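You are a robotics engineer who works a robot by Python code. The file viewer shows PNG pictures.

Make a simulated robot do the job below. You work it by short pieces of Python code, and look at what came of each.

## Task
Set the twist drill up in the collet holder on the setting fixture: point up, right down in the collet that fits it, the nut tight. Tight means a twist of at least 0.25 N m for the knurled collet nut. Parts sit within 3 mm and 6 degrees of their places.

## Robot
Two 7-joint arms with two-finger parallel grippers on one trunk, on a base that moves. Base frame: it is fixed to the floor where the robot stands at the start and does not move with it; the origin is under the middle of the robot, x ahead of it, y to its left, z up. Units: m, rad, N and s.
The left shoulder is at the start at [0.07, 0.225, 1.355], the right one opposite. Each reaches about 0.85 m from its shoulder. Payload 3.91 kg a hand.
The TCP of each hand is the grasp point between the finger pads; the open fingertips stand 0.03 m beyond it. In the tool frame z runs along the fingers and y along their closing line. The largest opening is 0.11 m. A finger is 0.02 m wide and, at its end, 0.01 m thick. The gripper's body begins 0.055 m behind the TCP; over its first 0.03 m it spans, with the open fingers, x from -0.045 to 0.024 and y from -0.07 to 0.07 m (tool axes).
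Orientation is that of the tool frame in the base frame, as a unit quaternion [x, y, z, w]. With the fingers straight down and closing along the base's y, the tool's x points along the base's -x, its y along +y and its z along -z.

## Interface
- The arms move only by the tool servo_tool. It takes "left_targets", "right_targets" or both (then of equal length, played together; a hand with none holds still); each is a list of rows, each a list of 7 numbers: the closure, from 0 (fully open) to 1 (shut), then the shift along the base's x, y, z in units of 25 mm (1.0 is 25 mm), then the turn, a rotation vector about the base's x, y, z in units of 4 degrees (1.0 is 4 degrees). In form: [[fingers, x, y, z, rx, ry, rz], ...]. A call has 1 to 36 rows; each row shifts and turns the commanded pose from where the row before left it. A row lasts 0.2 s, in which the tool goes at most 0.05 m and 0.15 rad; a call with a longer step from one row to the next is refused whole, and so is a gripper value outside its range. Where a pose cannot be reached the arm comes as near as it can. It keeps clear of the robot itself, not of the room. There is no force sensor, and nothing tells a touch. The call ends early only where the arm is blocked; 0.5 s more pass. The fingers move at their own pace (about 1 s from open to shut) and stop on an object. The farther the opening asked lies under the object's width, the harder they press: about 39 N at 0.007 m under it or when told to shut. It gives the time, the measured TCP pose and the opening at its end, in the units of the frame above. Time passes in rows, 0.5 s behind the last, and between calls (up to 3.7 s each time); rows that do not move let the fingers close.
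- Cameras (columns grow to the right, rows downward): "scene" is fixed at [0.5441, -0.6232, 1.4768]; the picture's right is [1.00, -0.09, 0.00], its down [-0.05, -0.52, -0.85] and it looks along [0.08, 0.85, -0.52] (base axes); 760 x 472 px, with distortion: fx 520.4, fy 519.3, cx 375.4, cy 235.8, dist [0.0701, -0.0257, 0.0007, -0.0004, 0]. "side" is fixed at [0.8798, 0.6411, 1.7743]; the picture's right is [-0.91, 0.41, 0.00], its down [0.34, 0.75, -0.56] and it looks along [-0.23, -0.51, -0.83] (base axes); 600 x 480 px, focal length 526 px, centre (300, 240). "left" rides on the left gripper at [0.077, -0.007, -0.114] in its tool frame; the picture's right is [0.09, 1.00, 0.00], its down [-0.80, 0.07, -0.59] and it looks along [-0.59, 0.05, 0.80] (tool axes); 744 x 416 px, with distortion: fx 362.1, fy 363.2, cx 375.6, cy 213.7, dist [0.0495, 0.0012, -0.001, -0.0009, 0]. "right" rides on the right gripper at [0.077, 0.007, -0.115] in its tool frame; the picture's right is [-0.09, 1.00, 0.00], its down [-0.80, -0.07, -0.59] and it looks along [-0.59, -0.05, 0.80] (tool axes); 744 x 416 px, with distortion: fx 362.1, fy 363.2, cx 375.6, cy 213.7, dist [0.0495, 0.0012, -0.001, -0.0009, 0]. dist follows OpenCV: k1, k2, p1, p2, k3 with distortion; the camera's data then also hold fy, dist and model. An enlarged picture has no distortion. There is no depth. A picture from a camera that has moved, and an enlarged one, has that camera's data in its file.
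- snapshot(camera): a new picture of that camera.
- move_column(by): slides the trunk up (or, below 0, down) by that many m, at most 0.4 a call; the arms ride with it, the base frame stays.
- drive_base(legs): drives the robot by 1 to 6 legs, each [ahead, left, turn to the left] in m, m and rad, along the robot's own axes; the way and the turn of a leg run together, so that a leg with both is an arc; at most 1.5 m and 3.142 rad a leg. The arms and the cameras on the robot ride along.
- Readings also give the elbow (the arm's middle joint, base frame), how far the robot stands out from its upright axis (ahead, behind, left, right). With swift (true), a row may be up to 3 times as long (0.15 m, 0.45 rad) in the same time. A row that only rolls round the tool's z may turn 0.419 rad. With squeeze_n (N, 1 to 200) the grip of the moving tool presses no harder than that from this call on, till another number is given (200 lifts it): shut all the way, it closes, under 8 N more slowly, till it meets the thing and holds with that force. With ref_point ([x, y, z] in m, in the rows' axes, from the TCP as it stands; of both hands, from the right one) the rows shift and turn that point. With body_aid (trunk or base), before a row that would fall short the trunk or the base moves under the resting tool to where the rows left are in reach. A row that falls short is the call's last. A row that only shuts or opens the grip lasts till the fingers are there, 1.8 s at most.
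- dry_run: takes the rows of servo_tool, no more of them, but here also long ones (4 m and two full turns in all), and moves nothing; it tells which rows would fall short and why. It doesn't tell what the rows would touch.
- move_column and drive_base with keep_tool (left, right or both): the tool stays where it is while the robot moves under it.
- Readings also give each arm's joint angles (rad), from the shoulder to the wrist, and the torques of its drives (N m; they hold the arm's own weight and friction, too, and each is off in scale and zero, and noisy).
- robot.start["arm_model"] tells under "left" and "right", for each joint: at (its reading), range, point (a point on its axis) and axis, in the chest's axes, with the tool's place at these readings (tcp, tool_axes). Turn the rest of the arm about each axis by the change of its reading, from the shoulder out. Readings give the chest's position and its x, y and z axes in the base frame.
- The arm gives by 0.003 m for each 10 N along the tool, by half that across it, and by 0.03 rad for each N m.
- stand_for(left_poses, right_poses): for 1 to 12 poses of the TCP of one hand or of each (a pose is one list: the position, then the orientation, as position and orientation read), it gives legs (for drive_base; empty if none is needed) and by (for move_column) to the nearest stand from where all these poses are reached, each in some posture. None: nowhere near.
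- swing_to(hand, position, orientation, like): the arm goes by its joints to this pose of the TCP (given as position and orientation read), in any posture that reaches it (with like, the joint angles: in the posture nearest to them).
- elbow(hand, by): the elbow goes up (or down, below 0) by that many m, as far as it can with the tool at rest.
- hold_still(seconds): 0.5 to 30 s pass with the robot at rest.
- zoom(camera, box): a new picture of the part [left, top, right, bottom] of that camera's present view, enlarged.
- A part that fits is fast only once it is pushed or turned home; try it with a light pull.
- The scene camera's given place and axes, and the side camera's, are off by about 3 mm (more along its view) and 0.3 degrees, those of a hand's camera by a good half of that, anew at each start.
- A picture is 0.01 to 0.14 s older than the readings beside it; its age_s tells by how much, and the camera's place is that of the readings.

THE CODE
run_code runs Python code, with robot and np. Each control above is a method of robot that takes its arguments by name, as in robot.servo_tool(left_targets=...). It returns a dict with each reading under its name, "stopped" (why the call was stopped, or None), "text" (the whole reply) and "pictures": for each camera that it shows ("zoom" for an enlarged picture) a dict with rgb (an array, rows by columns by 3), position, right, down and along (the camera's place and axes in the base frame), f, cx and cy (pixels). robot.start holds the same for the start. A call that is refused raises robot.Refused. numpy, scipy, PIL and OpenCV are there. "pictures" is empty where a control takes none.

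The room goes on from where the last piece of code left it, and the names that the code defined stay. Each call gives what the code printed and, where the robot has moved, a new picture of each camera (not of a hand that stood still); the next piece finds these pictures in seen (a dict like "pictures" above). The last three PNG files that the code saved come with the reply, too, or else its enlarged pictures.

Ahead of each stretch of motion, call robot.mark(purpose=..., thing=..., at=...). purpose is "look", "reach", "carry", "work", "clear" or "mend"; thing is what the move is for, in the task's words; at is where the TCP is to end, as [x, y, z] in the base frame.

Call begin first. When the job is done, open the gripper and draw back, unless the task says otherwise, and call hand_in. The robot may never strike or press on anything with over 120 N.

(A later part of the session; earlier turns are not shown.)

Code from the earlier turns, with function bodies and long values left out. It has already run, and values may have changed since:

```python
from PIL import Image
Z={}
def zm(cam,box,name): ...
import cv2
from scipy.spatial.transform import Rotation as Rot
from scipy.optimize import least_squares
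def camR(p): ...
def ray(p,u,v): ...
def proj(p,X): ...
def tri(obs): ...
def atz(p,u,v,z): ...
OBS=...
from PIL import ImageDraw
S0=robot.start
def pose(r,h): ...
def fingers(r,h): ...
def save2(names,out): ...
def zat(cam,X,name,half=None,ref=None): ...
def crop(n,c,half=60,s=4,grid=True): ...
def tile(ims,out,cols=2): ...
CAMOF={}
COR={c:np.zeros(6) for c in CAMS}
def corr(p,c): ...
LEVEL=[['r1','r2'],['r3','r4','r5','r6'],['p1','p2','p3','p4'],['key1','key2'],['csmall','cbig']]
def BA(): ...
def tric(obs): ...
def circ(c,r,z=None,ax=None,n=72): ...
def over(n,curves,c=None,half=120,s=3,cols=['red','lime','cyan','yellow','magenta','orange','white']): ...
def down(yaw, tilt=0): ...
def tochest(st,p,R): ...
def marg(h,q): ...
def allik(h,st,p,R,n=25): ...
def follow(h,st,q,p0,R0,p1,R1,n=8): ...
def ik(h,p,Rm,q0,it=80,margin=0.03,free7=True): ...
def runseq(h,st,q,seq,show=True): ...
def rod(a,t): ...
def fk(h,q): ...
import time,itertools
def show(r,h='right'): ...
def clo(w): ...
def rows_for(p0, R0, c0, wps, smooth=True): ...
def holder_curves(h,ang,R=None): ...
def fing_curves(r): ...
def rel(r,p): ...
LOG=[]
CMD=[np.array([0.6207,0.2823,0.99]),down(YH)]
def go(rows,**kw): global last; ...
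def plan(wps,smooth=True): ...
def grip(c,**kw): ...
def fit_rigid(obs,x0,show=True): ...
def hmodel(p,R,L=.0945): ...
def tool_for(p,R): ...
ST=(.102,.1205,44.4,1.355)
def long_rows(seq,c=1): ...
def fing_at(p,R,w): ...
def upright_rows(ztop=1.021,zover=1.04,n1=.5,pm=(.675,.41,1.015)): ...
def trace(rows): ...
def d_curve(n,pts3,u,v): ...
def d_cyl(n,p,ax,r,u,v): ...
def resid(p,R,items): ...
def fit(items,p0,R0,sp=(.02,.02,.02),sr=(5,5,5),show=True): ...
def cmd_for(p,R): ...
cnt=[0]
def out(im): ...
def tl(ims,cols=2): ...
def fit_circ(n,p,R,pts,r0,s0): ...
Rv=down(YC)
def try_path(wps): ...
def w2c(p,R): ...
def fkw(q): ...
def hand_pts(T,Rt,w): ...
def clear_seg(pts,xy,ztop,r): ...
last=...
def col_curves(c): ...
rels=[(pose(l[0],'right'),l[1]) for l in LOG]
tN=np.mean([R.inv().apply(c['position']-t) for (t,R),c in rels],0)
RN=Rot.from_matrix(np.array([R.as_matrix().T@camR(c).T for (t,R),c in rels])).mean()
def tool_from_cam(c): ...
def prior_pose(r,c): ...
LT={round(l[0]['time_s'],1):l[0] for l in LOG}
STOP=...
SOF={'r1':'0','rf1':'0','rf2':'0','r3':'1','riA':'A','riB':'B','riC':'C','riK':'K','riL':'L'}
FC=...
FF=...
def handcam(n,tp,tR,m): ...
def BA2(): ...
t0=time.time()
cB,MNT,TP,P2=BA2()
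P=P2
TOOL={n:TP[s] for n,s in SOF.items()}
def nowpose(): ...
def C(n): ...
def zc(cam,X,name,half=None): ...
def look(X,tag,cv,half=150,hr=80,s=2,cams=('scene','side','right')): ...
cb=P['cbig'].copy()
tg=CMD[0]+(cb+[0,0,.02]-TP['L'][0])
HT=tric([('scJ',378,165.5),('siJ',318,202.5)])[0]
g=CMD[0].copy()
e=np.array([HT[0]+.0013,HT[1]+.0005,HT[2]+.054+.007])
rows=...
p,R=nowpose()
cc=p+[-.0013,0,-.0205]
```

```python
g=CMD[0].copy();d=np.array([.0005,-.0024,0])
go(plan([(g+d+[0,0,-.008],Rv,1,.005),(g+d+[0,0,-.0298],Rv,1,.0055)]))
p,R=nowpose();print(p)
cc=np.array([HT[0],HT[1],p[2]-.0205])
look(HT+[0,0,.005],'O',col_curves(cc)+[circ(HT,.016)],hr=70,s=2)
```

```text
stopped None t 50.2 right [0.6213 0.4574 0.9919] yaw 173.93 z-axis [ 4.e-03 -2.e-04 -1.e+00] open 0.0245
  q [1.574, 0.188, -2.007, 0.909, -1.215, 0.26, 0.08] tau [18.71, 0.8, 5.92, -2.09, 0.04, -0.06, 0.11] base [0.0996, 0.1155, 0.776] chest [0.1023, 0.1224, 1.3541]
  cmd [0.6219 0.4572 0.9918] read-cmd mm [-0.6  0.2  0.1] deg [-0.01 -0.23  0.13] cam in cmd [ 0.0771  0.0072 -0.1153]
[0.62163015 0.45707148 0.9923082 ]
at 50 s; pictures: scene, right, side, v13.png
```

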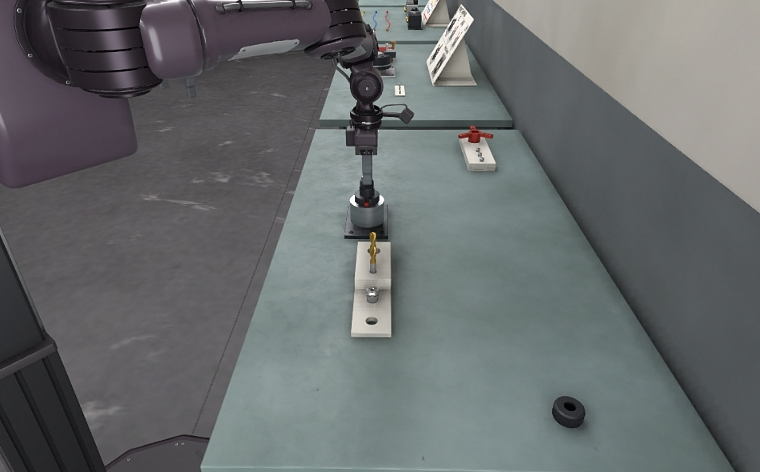

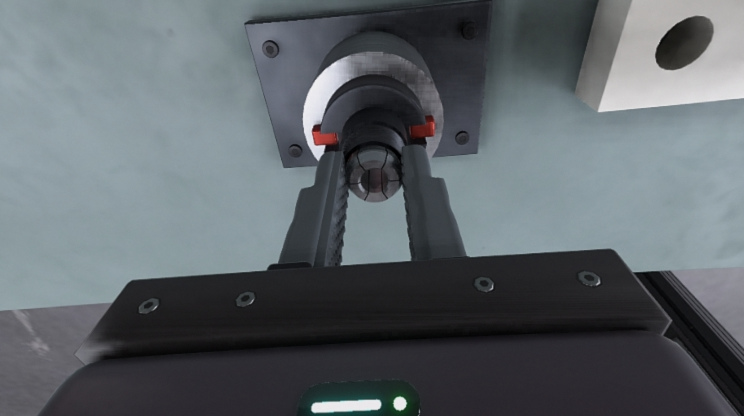

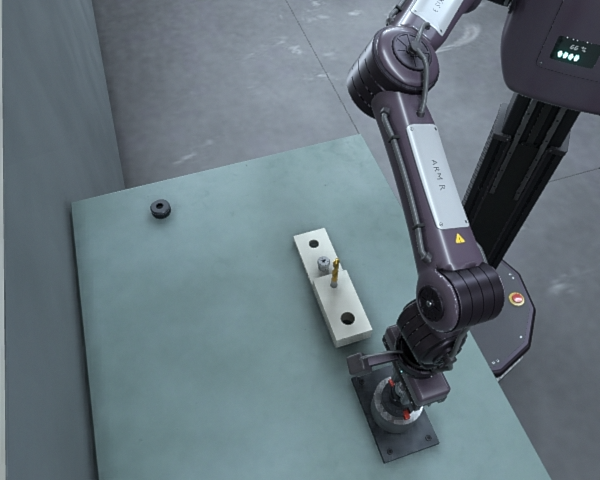

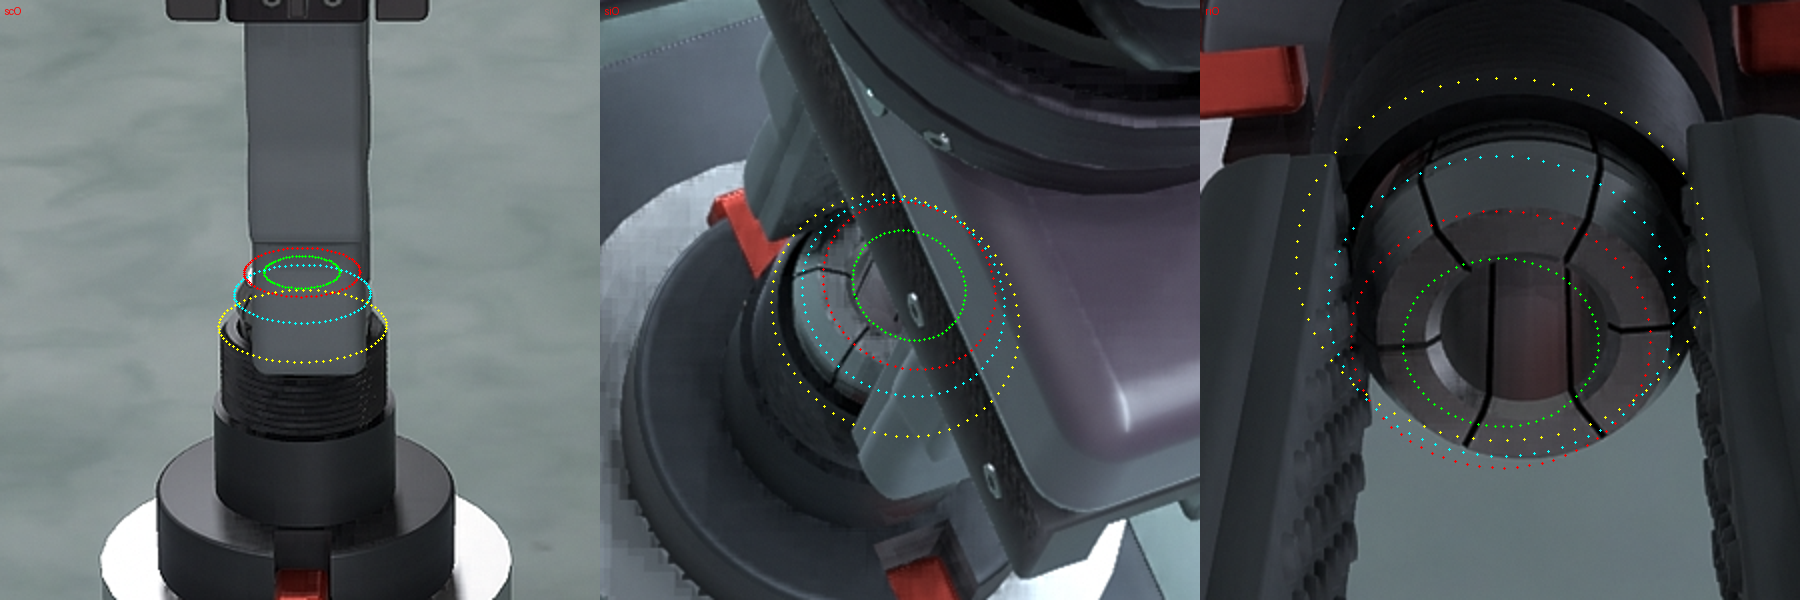

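```python
zc('scene',P['nut'],'scP');zc('side',P['nut'],'siP')
nt=P['nut'].copy()
def nut_curves(c,R=None):
    R=R or Rot.identity()
    return [c+R.apply(k) for k in[circ([0,0,0],.009),circ([0,0,0],.0185),circ([0,0,-.0025],.021),circ([0,0,-.02],.021)]]
tl([over(n+'P',nut_curves(nt),half=125,s=3) for n in['sc','si']])
g=CMD[0].copy();RNu=down(-95)
wps=[(g+[0,0,.03],Rv,clo(.044),.015),(np.array([.70,.33,1.03]),down(-165),clo(.05),.04),(np.array([.80,.02,.98]),down(-115),clo(.062),.045),(nt+[-.004,.008,.075],RNu,clo(.062),.035),(nt+[0,0,.05],RNu,clo(.062),.014)]
rows=try_path(wps+[(nt+[0,0,.012],RNu,clo(.06),.02)])
runseq('right',ST,last['right_joint angles'],[(str(i),w[0],w[1]) for i,w in enumerate(wps+[(nt+[0,0,.012],RNu)])])
```

```text
25 every row is in reach
    0 0.0 0.32 [ 1.69  0.15 -2.17  0.95 -1.14  0.43  0.17] [0.54 0.19 1.38]
    1 0.0 0.31 [ 1.76  0.57 -2.16  1.24 -1.16  0.31 -0.37] [0.6  0.08 1.39]
    2 0.0 0.28 [ 1.62  1.29 -2.05  1.25 -1.17  0.14 -1.94] [ 0.58 -0.13  1.35]
    3 0.0 0.31 [ 1.34  1.16 -2.07  0.58 -1.05  0.51 -2.69] [ 0.59 -0.1   1.31]
    4 0.0 0.41 [ 1.23  1.07 -2.14  0.44 -0.93  0.66 -2.63] [ 0.59 -0.08  1.29]
    5 0.0 0.3 [ 1.09  0.98 -2.26  0.34 -0.7   0.81 -2.41] [ 0.59 -0.06  1.26]
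at 50 s; pictures: scene, side, v14.png
```

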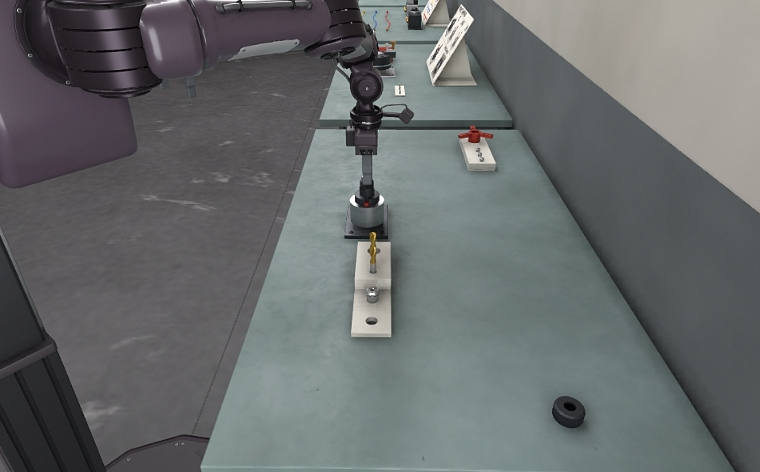

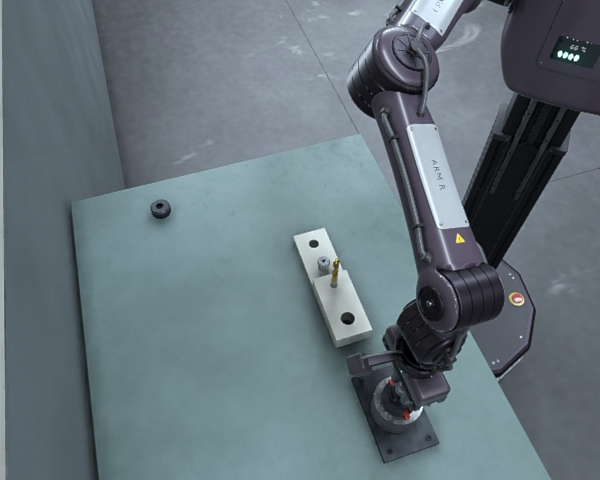

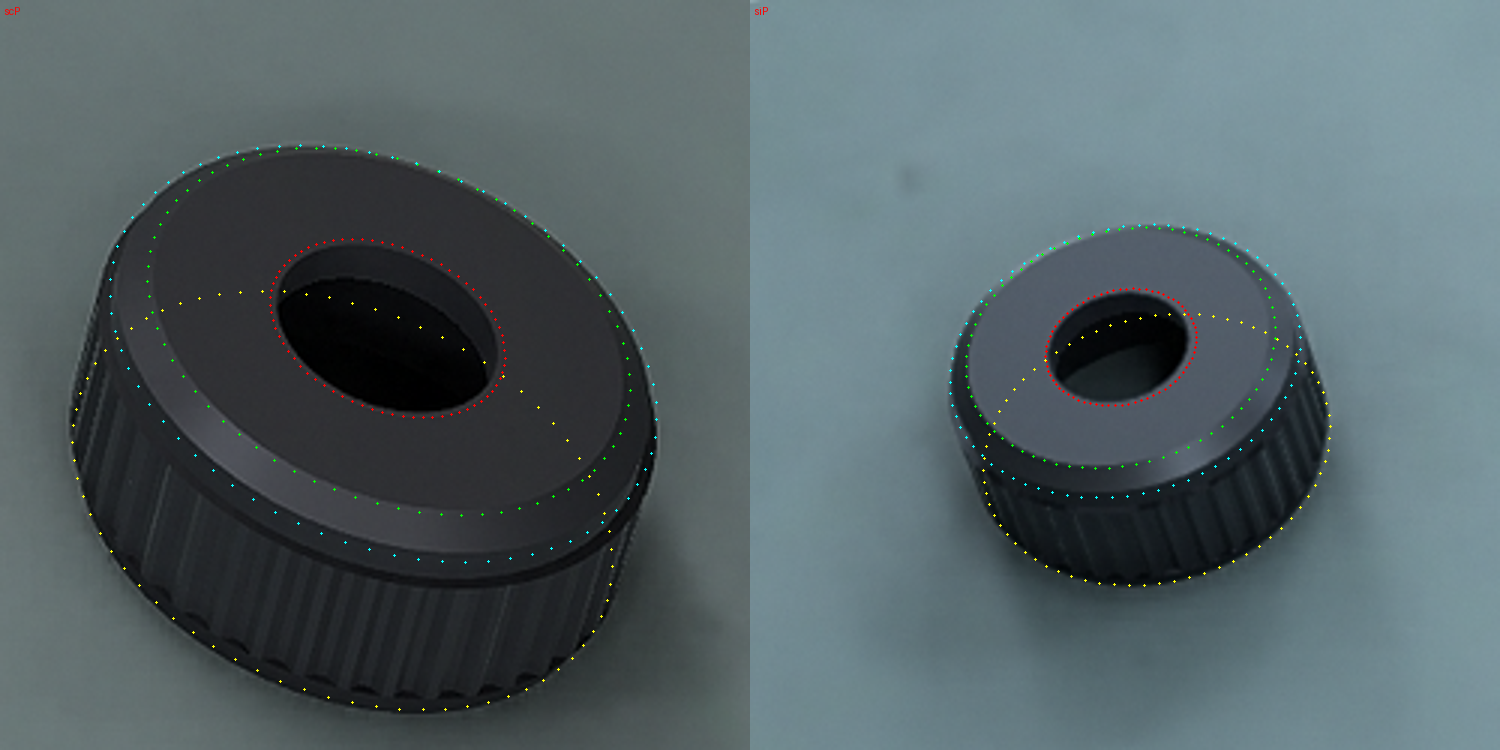

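```python
robot.mark(purpose='clear',thing='collet that fits the drill',at=[float(x) for x in g+[0,0,.03]])
rows=plan(wps)
for r in rows[:4]:r[0]=clo(.044)
rows=[[clo(.044),0,0,0,0,0,0]]+rows
go(rows[:4])
zc('scene',HT,'scQ');zc('side',HT,'siQ')
robot.mark(purpose='reach',thing='collet nut',at=[float(nt[0]),float(nt[1]),0.883])
go(rows[4:]);print(last['right_elbow'])
p,R=nowpose();print(p)
cc=HT+[0,0,.008]
zc('side',HT,'siQ')
tl([over(n+'Q',col_curves(cc)+[circ(HT,.016)],half=100,s=4) for n in['sc','si']])
look(nt+[0,0,.005],'R',nut_curves(nt)+fing_at(p,R,.0635),half=180,hr=100)
```

```text
stopped None t 52.0 right [0.6286 0.4489 1.0189] yaw 174.96 z-axis [ 4.e-03 -2.e-04 -1.e+00] open 0.0435
  q [1.628, 0.236, -1.99, 0.976, -1.257, 0.264, 0.063] tau [17.86, -0.05, 5.73, -2.34, -0.08, 0.08, 0.06] base [0.0996, 0.1155, 0.776] chest [0.1026, 0.1211, 1.3534]
  cmd [0.6268 0.4493 1.0186] read-cmd mm [ 1.8 -0.4  0.3] deg [-0.01 -0.23 -0.17] cam in cmd [ 0.0785  0.0066 -0.1146]
stopped None t 57.3 right [ 0.8671 -0.1306  0.9221] yaw -94.94 z-axis [ 0.0029  0.0027 -1.    ] open 0.0613
  q [1.326, 1.126, -2.244, 0.569, -0.88, 0.642, -2.559] tau [9.09, 4.17, 2.35, -5.21, 0.06, 0.16, 0.13] base [0.0996, 0.1155, 0.776] chest [0.104, 0.1183, 1.3525]
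  cmd [ 0.867  -0.131   0.9199] read-cmd mm [0.1 0.4 2.2] deg [ 0.15 -0.17  0.06] cam in cmd [ 0.0779  0.0066 -0.1146]
[0.5877, -0.0892, 1.3046]
[ 0.86717911 -0.13047888  0.92116343]
at 57 s; pictures: scene, right, side, v15.png
```

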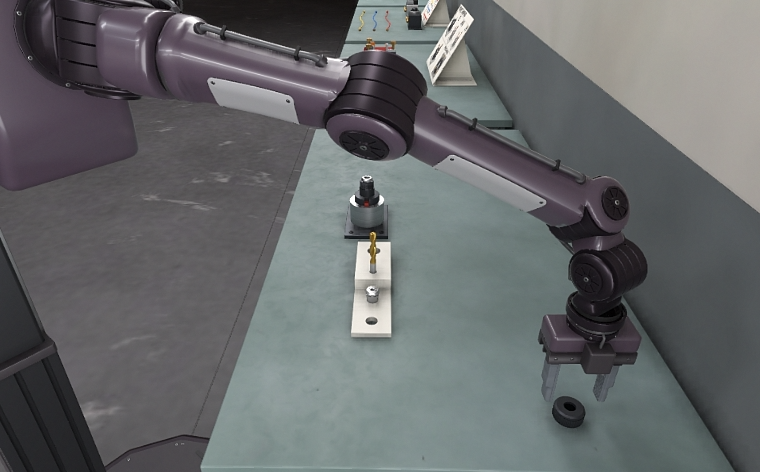

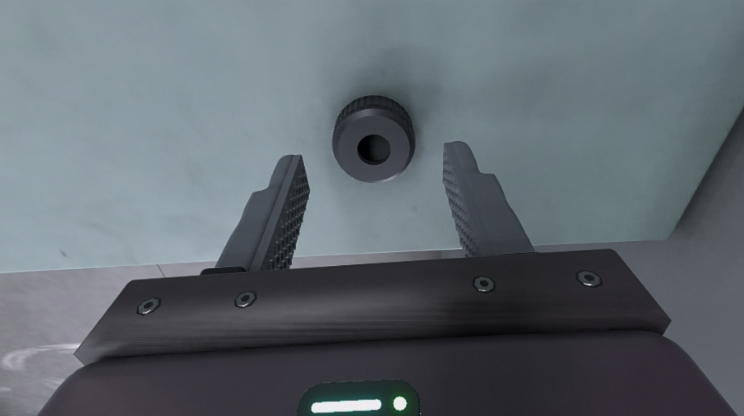

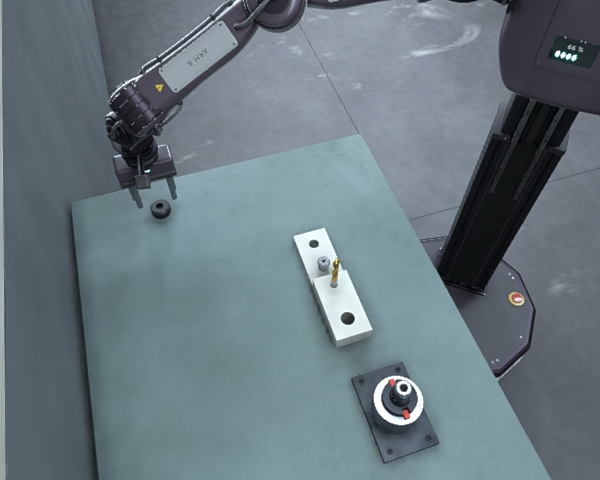

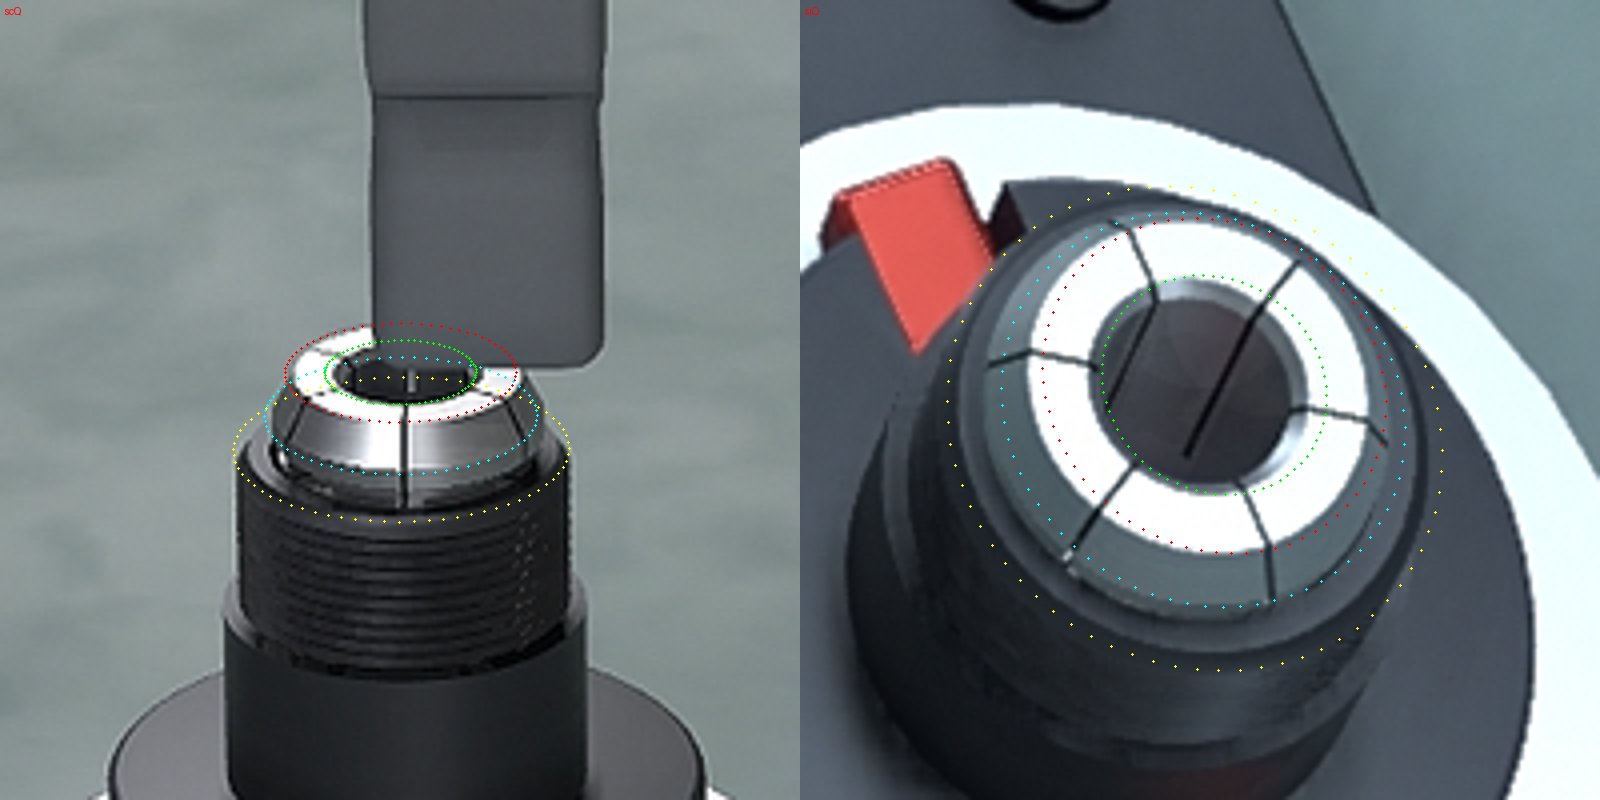

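```python
def tl(ims,cols=2):
    cnt[0]+=1;w,h=ims[0].size;rows=(len(ims)+cols-1)//cols;T=Image.new('RGB',(w*cols,h*rows))
    for i,im in enumerate(ims):T.paste(im,((i%cols)*w,(i//cols)*h))
    if T.size[0]>1800:T=T.resize((1800,int(T.size[1]*1800/T.size[0])),Image.LANCZOS)
    T.save(f'v{cnt[0]}.png')
cv=nut_curves(nt)+fing_at(p,R,.0628)
tl([over(c+'R',cv,half=200,s=2,c=proj(C(c+'R'),nt+[0,0,.012])[0]) for c in['sc','ri']])
out(crop('riR',proj(C('riR'),nt)[0],100,5));print(proj(C('riR'),nt))
```

```text
[[371.3338452  197.37049758]]
at 57 s; pictures: v17.png, v18.png
```

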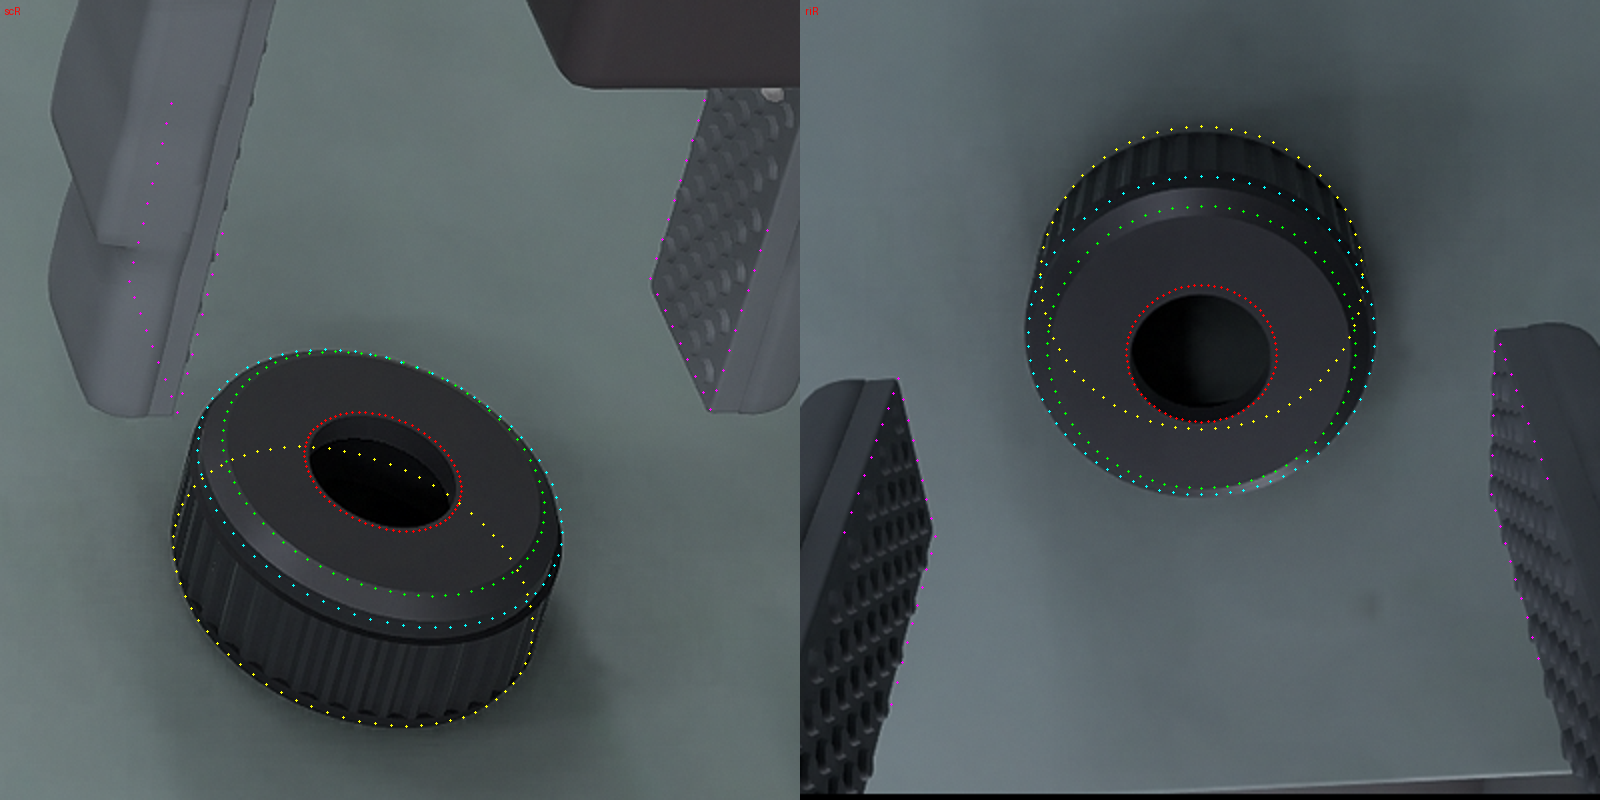

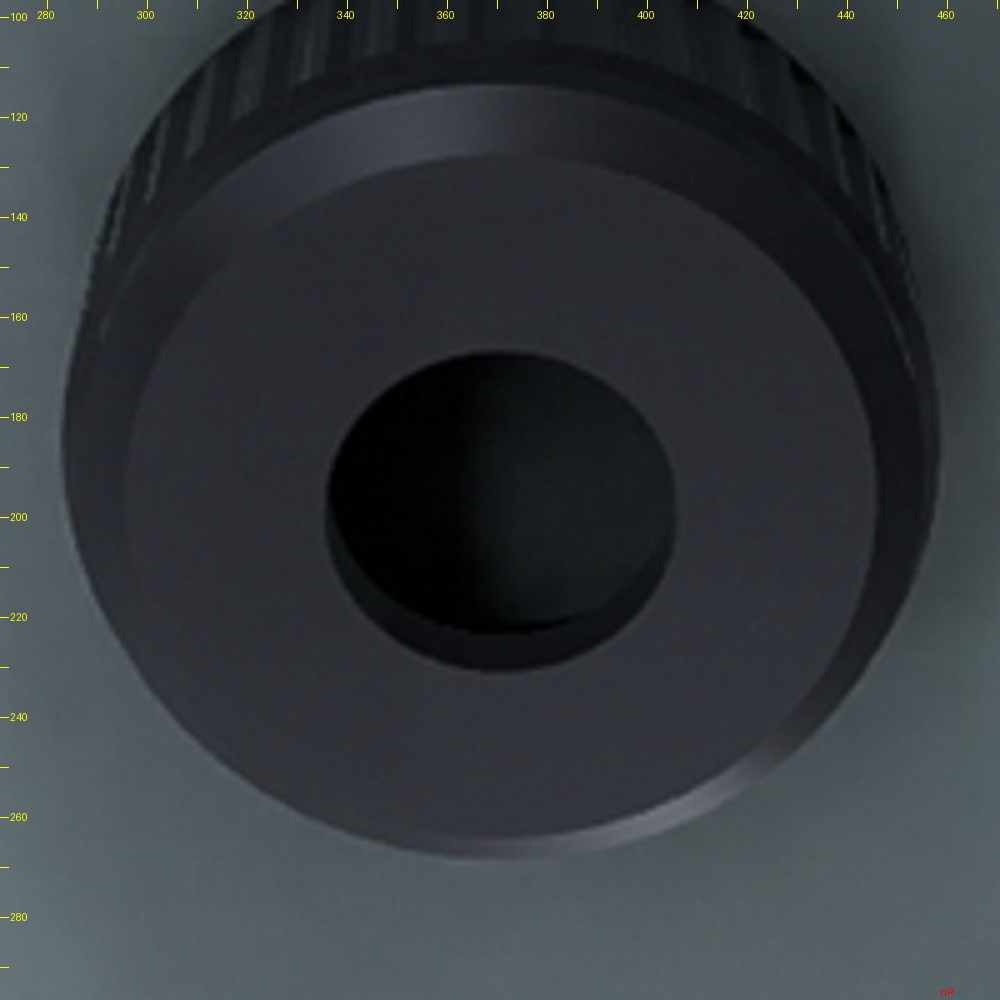

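```python
g=CMD[0].copy();d=np.array([-.0002,-.001,0])
go(plan([(g+d+[0,0,-.02],RNu,clo(.058),.01),(g+d+[0,0,-.038],RNu,clo(.053),.009)])+[[1,0,0,0,0,0,0]])
p,R=nowpose();print(p)
look(nt+[0,0,-.003],'S',nut_curves(nt)+fing_at(p,R,.043),half=170,hr=100)
```

```text
stopped None t 60.4 right [ 0.8674 -0.1324  0.8814] yaw -95.11 z-axis [-0.0055  0.0031 -1.    ] open 0.0416
  q [1.124, 1.011, -2.248, 0.391, -0.723, 0.777, -2.44] tau [10.3, 7.64, 1.64, -5.84, -0.01, -0.01, 0.11] base [0.0996, 0.1155, 0.776] chest [0.1043, 0.1184, 1.3525]
  cmd [ 0.8668 -0.132   0.8819] read-cmd mm [ 0.6 -0.4 -0.5] deg [ 0.18  0.32 -0.11] cam in cmd [ 0.078   0.0084 -0.1132]
[ 0.86764799 -0.13186048  0.88115852]
at 60 s; pictures: scene, right, side, v19.png
```

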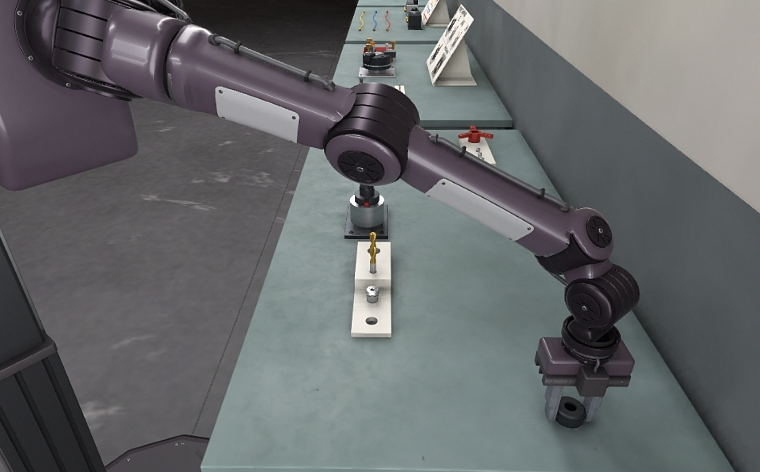

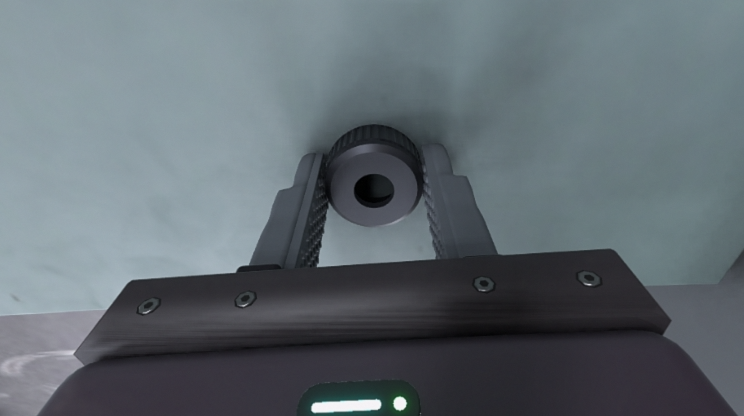

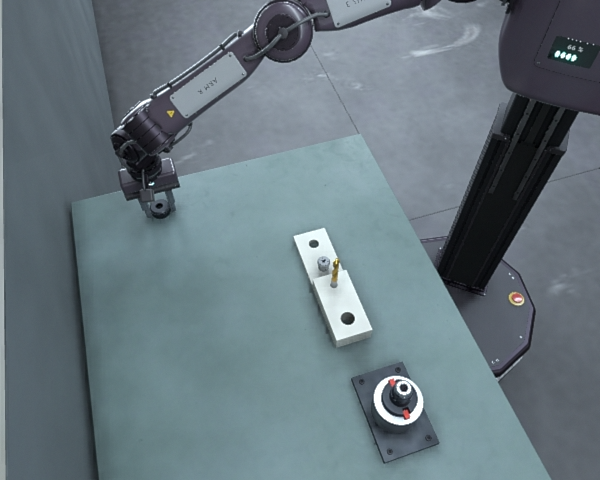

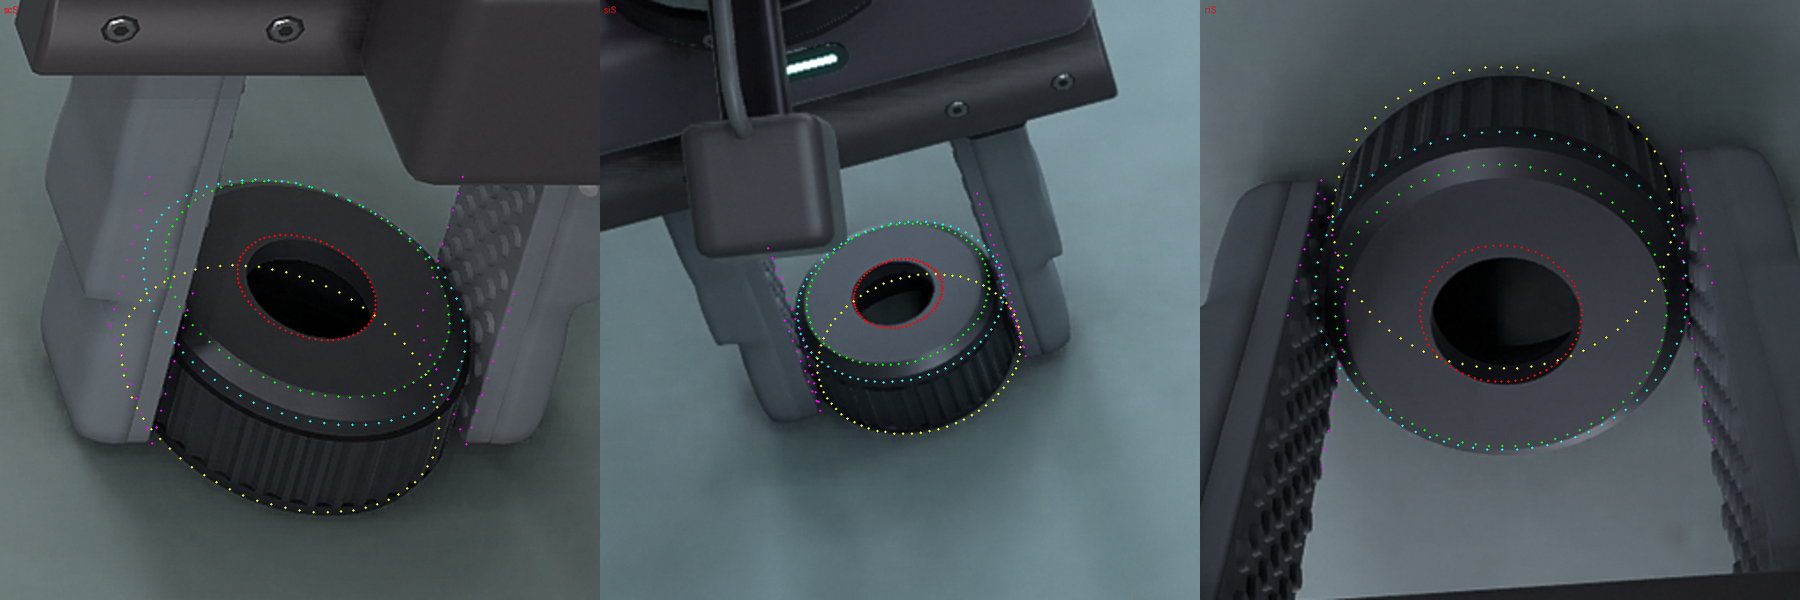

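```python
from scipy.ndimage import map_coordinates,gaussian_filter
def edges(n,pts3,sign=0,win=5,step=3,minstr=1.0,sig=.8):
    # finds the strongest edge along the normal of a projected closed curve; sign>0: brighter outside
    g=gaussian_filter(Z[n]['rgb'].astype(float).mean(2),sig);q=proj(C(n),pts3);c=q.mean(0);o=[]
    for i in range(1,len(q)-1,step):
        t=q[i+1]-q[i-1];t/=np.linalg.norm(t);nn=np.array([t[1],-t[0]])
        if nn@(q[i]-c)<0:nn=-nn
        s=np.arange(-win,win+.01,.2)
        pr=np.mean([map_coordinates(g,((q[i]+k*t)[None]+s[:,None]*nn)[:,::-1].T,order=1,mode='nearest') for k in(-1.5,0,1.5)],0)
        d=gaussian_filter(np.gradient(pr,s),2);d=np.abs(d) if sign==0 else sign*d;j=d.argmax()
        if 2<j<len(s)-3 and d[j]>minstr:o.append(tuple(q[i]+s[j]*nn))
    return o
def inhand(n,p,R):
    t,Rt=TOOL[n];return Rt.inv().apply(p-t),np.degrees((Rt.inv()*R*Rot.from_quat([0,1,0,0])).as_rotvec())
c=nt+[.0005,-.0008,0]
it=[('c','riS',.0085,0,edges('riS',circ(c,.0085,n=120),sign=1))]
pn,_=fit(it,c,Rot.identity(),sp=(.02,.02,.0003),sr=(.01,.01,.01));print(inhand('riS',pn,Rot.identity())[0])
g=CMD[0].copy();YS=-15;RS=down(YS)
e=np.array([HT[0],HT[1]-.0008,1.006])
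robot.mark(purpose='carry',thing='collet nut',at=[float(HT[0]),float(HT[1]),0.99])
rows=try_path([(g+[0,0,.02],RNu,1,.01),(g+[-.015,.03,.07],RNu,1,.025),(np.array([.79,.08,1.0]),down(-70),1,.045),(np.array([.69,.33,1.03]),down(-35),1,.045),(e+[.004,-.008,.02],RS,1,.035),(e,RS,1,.011)])
```

```text
res [-0.1, -0.1, -0.1, -0.0, -0.1, -0.1, -0.0, -0.0, -0.0, -0.1, -0.1, -0.2, -0.1, -0.3, -0.2, -0.2, -0.2, -0.2, -0.7, -0.1, -0.1, -0.1, -0.0, -0.1, -0.0, -0.1, -0.1, -0.1, -0.1, -0.2, -0.2, -0.1, -0.2, -0.3, -0.3, -0.2, -0.2, -0.1, -0.3, -0.5]
shift mm [-0.13 -0.4  -0.21] rot deg [ 0.  0. -0.] sd [0.06 0.2  0.32 0.01 0.01 0.01]
[-0.00036728 -0.00018382  0.01149989]
25 every row is in reach
at 60 s; pictures: scene, side
```

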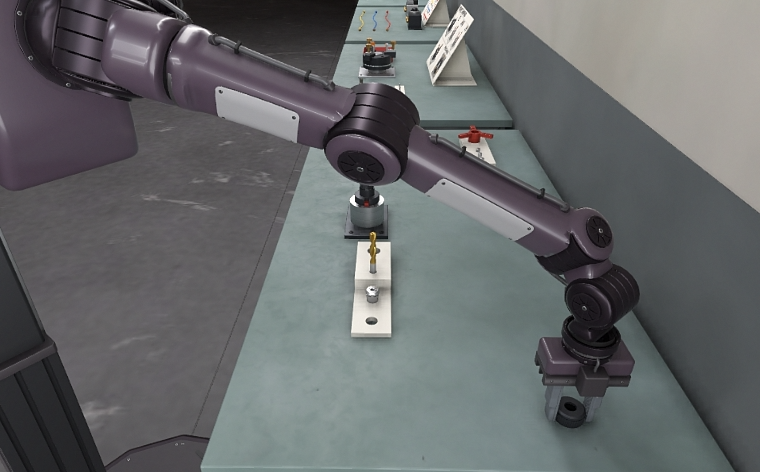

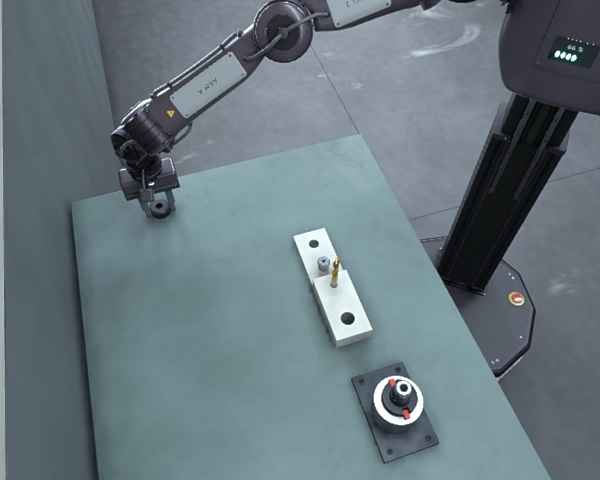

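```python
NIN=np.array([-.0003,-.0001,.0115])
go(rows);print(last['right_elbow'])
p,R=nowpose();print(p);nc=p+R.apply(NIN)
look(HT+[0,0,.015],'T',nut_curves(nc)+[circ(HT,.016),circ(HT-[0,0,.0345],.029),circ(HT-[0,0,.0345],.0175)],half=170,hr=100)
```

```text
stopped None t 66.6 right [0.6202 0.4589 1.0052] yaw -14.82 z-axis [ 2.e-03 -3.e-04 -1.e+00] open 0.0416
  q [1.62, 0.176, -2.082, 0.941, -1.178, 0.323, -2.859] tau [18.43, 0.04, 5.62, -2.97, -0.02, 0.12, 0.06] base [0.0996, 0.1155, 0.776] chest [0.1035, 0.1225, 1.3596]
  cmd [0.6201 0.4583 1.006 ] read-cmd mm [ 0.1  0.6 -0.8] deg [-0.01 -0.11  0.18] cam in cmd [ 0.0759  0.0079 -0.1134]
[0.5453, 0.1876, 1.3655]
[0.62115587 0.45892862 1.00534144]
at 67 s; pictures: scene, right, side, v20.png
```

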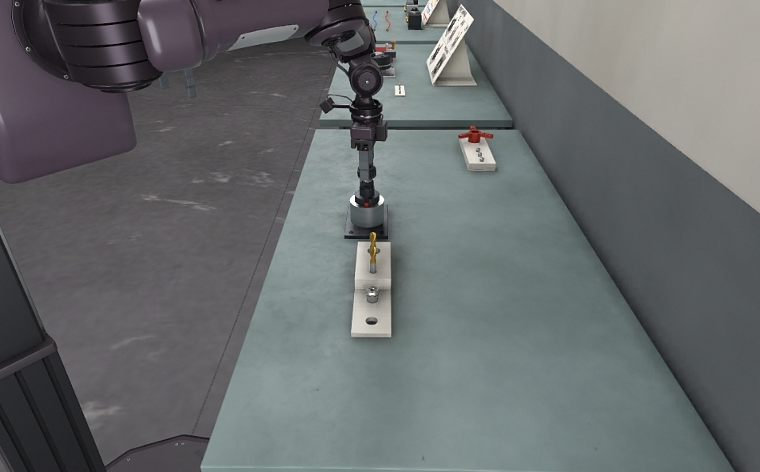

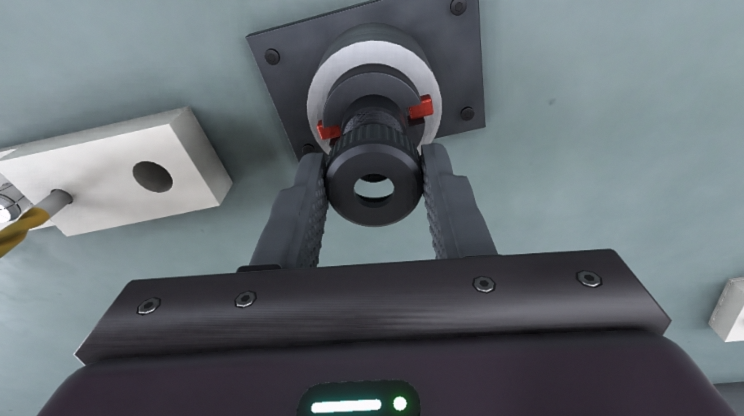

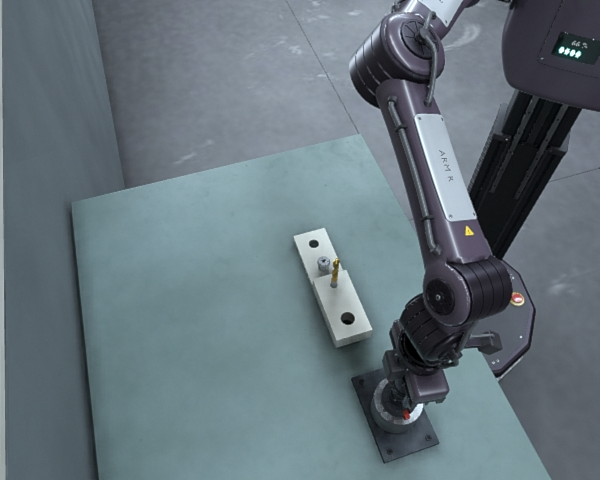

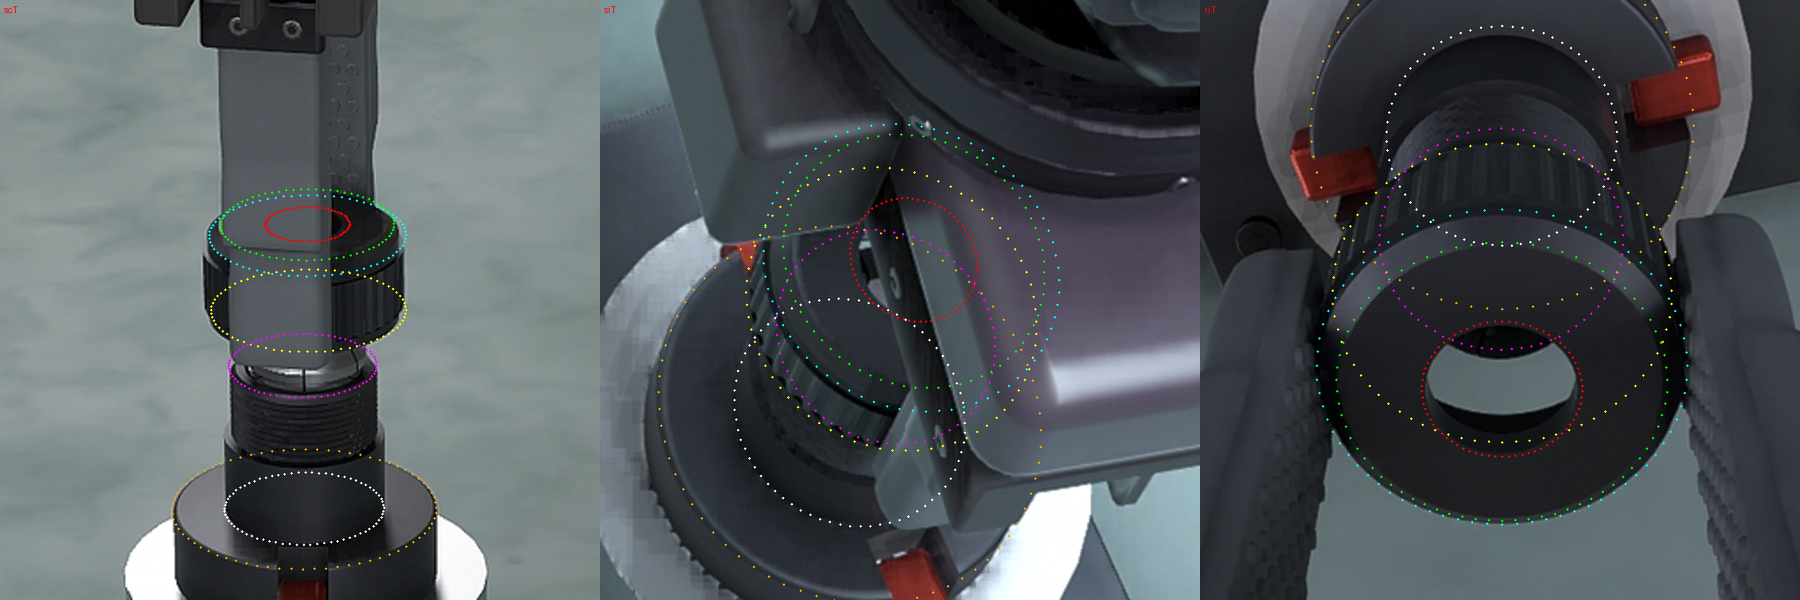

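```python
g=CMD[0].copy();print('tau before',last['right_joint torques'])
go(plan([(g+[0,0,-.01],RS,1,.005),(g+[0,0,-.0175],RS,1,.0025)]))
p,R=nowpose();print(p)
BOX=None
def nutpic(tag):
    zc('scene',HT+[0,0,.0],'n'+tag);return 'n'+tag
def ruler(n,zs=np.arange(.945,.9851,.005)):
    im=crop(n,proj(C(n),HT+[0,0,-.003])[0],70,6);c=proj(C(n),HT+[0,0,-.003])[0];x0,y0=int(c[0]-70),int(c[1]-70);d=ImageDraw.Draw(im)
    for z in zs:
        q=proj(C(n),circ(HT,.021,z,n=72));j=q[:,1].argmax()
        for k in range(-18,19,2):
            u,v=q[(j+k)%72];x,y=(u-x0+.5)*6,(v-y0+.5)*6;d.ellipse([x-1,y-1,x+1,y+1],fill='red')
        u,v=q[(j+18)%72];d.text(((u-x0)*6+8,(v-y0)*6),'%.0f'%(z*1000),fill='red')
    return im
zc('scene',HT,'nU');out(ruler('nU'))
```

```text
tau before [18.43, 0.04, 5.62, -2.97, -0.02, 0.12, 0.06]
stopped None t 68.1 right [0.6191 0.4588 0.9895] yaw -14.82 z-axis [ 0.  0. -1.] open 0.0416
  q [1.588, 0.159, -2.094, 0.906, -1.154, 0.323, -2.866] tau [16.76, -0.17, 4.99, -2.31, 0.28, 0.07, 0.05] base [0.0996, 0.1155, 0.776] chest [0.1008, 0.1208, 1.3595]
  cmd [0.6201 0.4583 0.9885] read-cmd mm [-1.   0.5  1. ] deg [0.   0.   0.18] cam in cmd [ 0.0766  0.007  -0.1162]
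[0.6200899  0.45850988 0.99010341]
at 68 s; pictures: scene, right, side, v21.png
```

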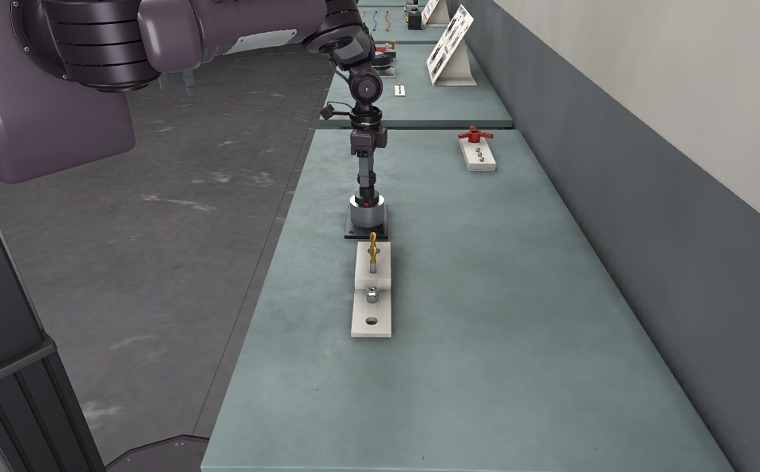

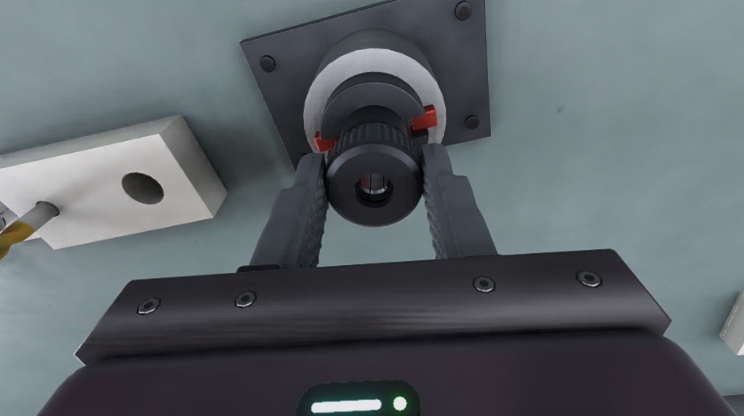

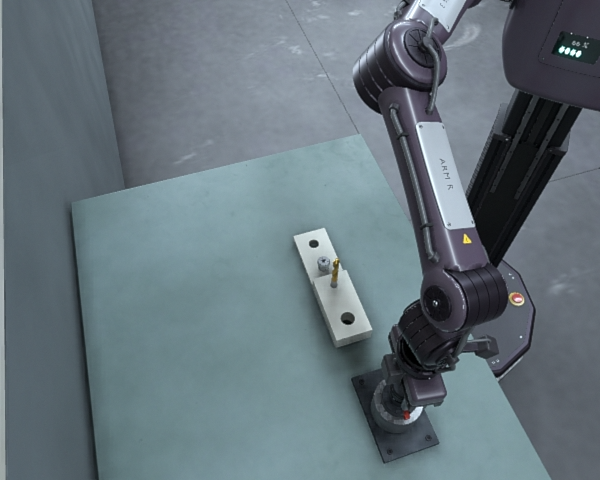

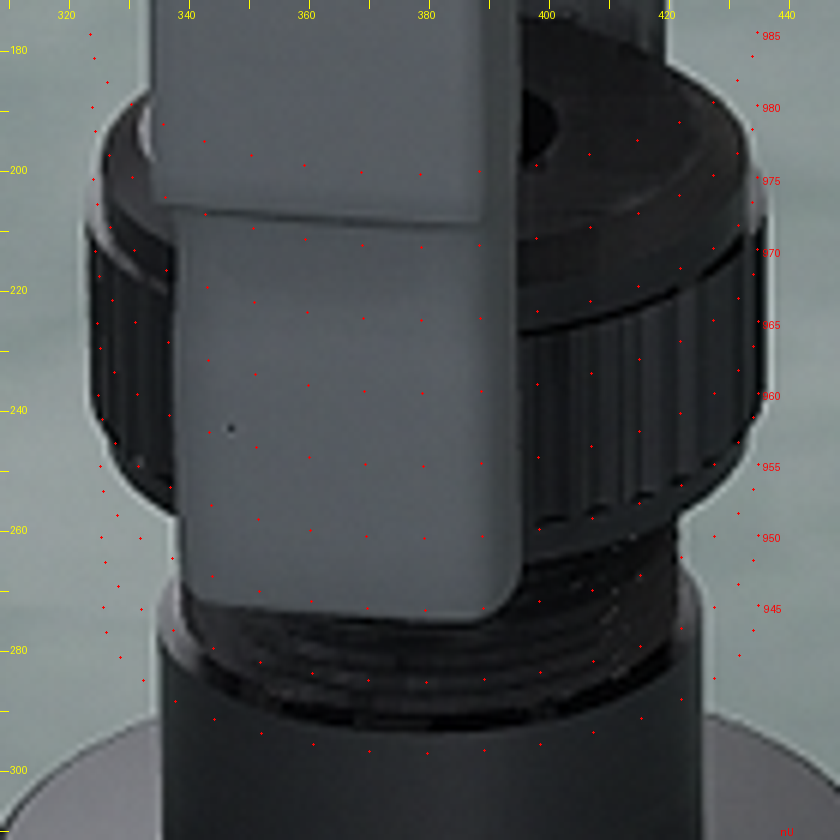

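```python
def vshift(n0,n1,box):
    # world-z shift of a patch of picture n0 as found in n1 (both from the scene camera)
    a=Z[n0]['rgb'].astype(np.float32).mean(2);b=Z[n1]['rgb'].astype(np.float32).mean(2);S=8
    x0,y0,x1,y1=box;T=cv2.resize(a[y0:y1,x0:x1],None,fx=S,fy=S,interpolation=cv2.INTER_CUBIC)
    dx=int(round(Z[n1]['cx']-Z[n0]['cx']));X0=x0+dx-5
    I=cv2.resize(b[:,X0:x1+dx+5],None,fx=S,fy=S,interpolation=cv2.INTER_CUBIC)
    m=cv2.matchTemplate(I,T,cv2.TM_CCOEFF_NORMED);_,sc,_,(mx,my)=cv2.minMaxLoc(m)
    du=X0+mx/S-x0-(Z[n1]['cx']-Z[n0]['cx']);dv=my/S-y0-(Z[n1]['cy']-Z[n0]['cy'])
    k=(proj(C(n0),HT+[0,0,.01])-proj(C(n0),HT+[0,0,.011]))[0,1]
    return round(du/2.57,2),round(-dv/k,2),round(sc,3)
print('T vs U (dx,dz mm)',vshift('nU','scT',(400,172,445,250)))
robot.mark(purpose='work',thing='collet nut',at=[float(HT[0]),float(HT[1]),0.988])
def roll_rows(deg,c,dz=0,step=20):
    n=int(np.ceil(abs(deg)/step))+1;w=np.ones(n);w[0]=w[-1]=.5;w/=w.sum()
    return [[c,0,0,float(dz*k/.025),0,0,float(deg*k/4)] for k in w]
try:
    go(roll_rows(-180,1,-.00075,step=15))
except robot.Refused as ex:
    print('refused',ex)
zc('scene',HT,'nV');out(ruler('nV'));print(vshift('nU','nV',(400,172,445,250)))
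```

```text
T vs U (dx,dz mm) (0.41, np.float64(15.36), 0.992)
stopped None t 71.1 right [0.6199 0.4593 0.9895] yaw 164.83 z-axis [-0.0017  0.0022 -1.    ] open 0.0416
  q [1.506, 0.188, -1.881, 0.848, -1.279, 0.162, 0.162] tau [15.73, 0.52, 5.33, -0.92, -0.07, 0.07, 0.16] base [0.0996, 0.1155, 0.776] chest [0.1014, 0.1213, 1.3572]
  cmd [0.6201 0.4583 0.9878] read-cmd mm [-0.2  1.   1.7] deg [ 0.13  0.1  -0.17] cam in cmd [ 0.0773  0.0059 -0.1159]
(-0.05, np.float64(-0.52), 0.994)
at 71 s; pictures: scene, right, side, v22.png
```

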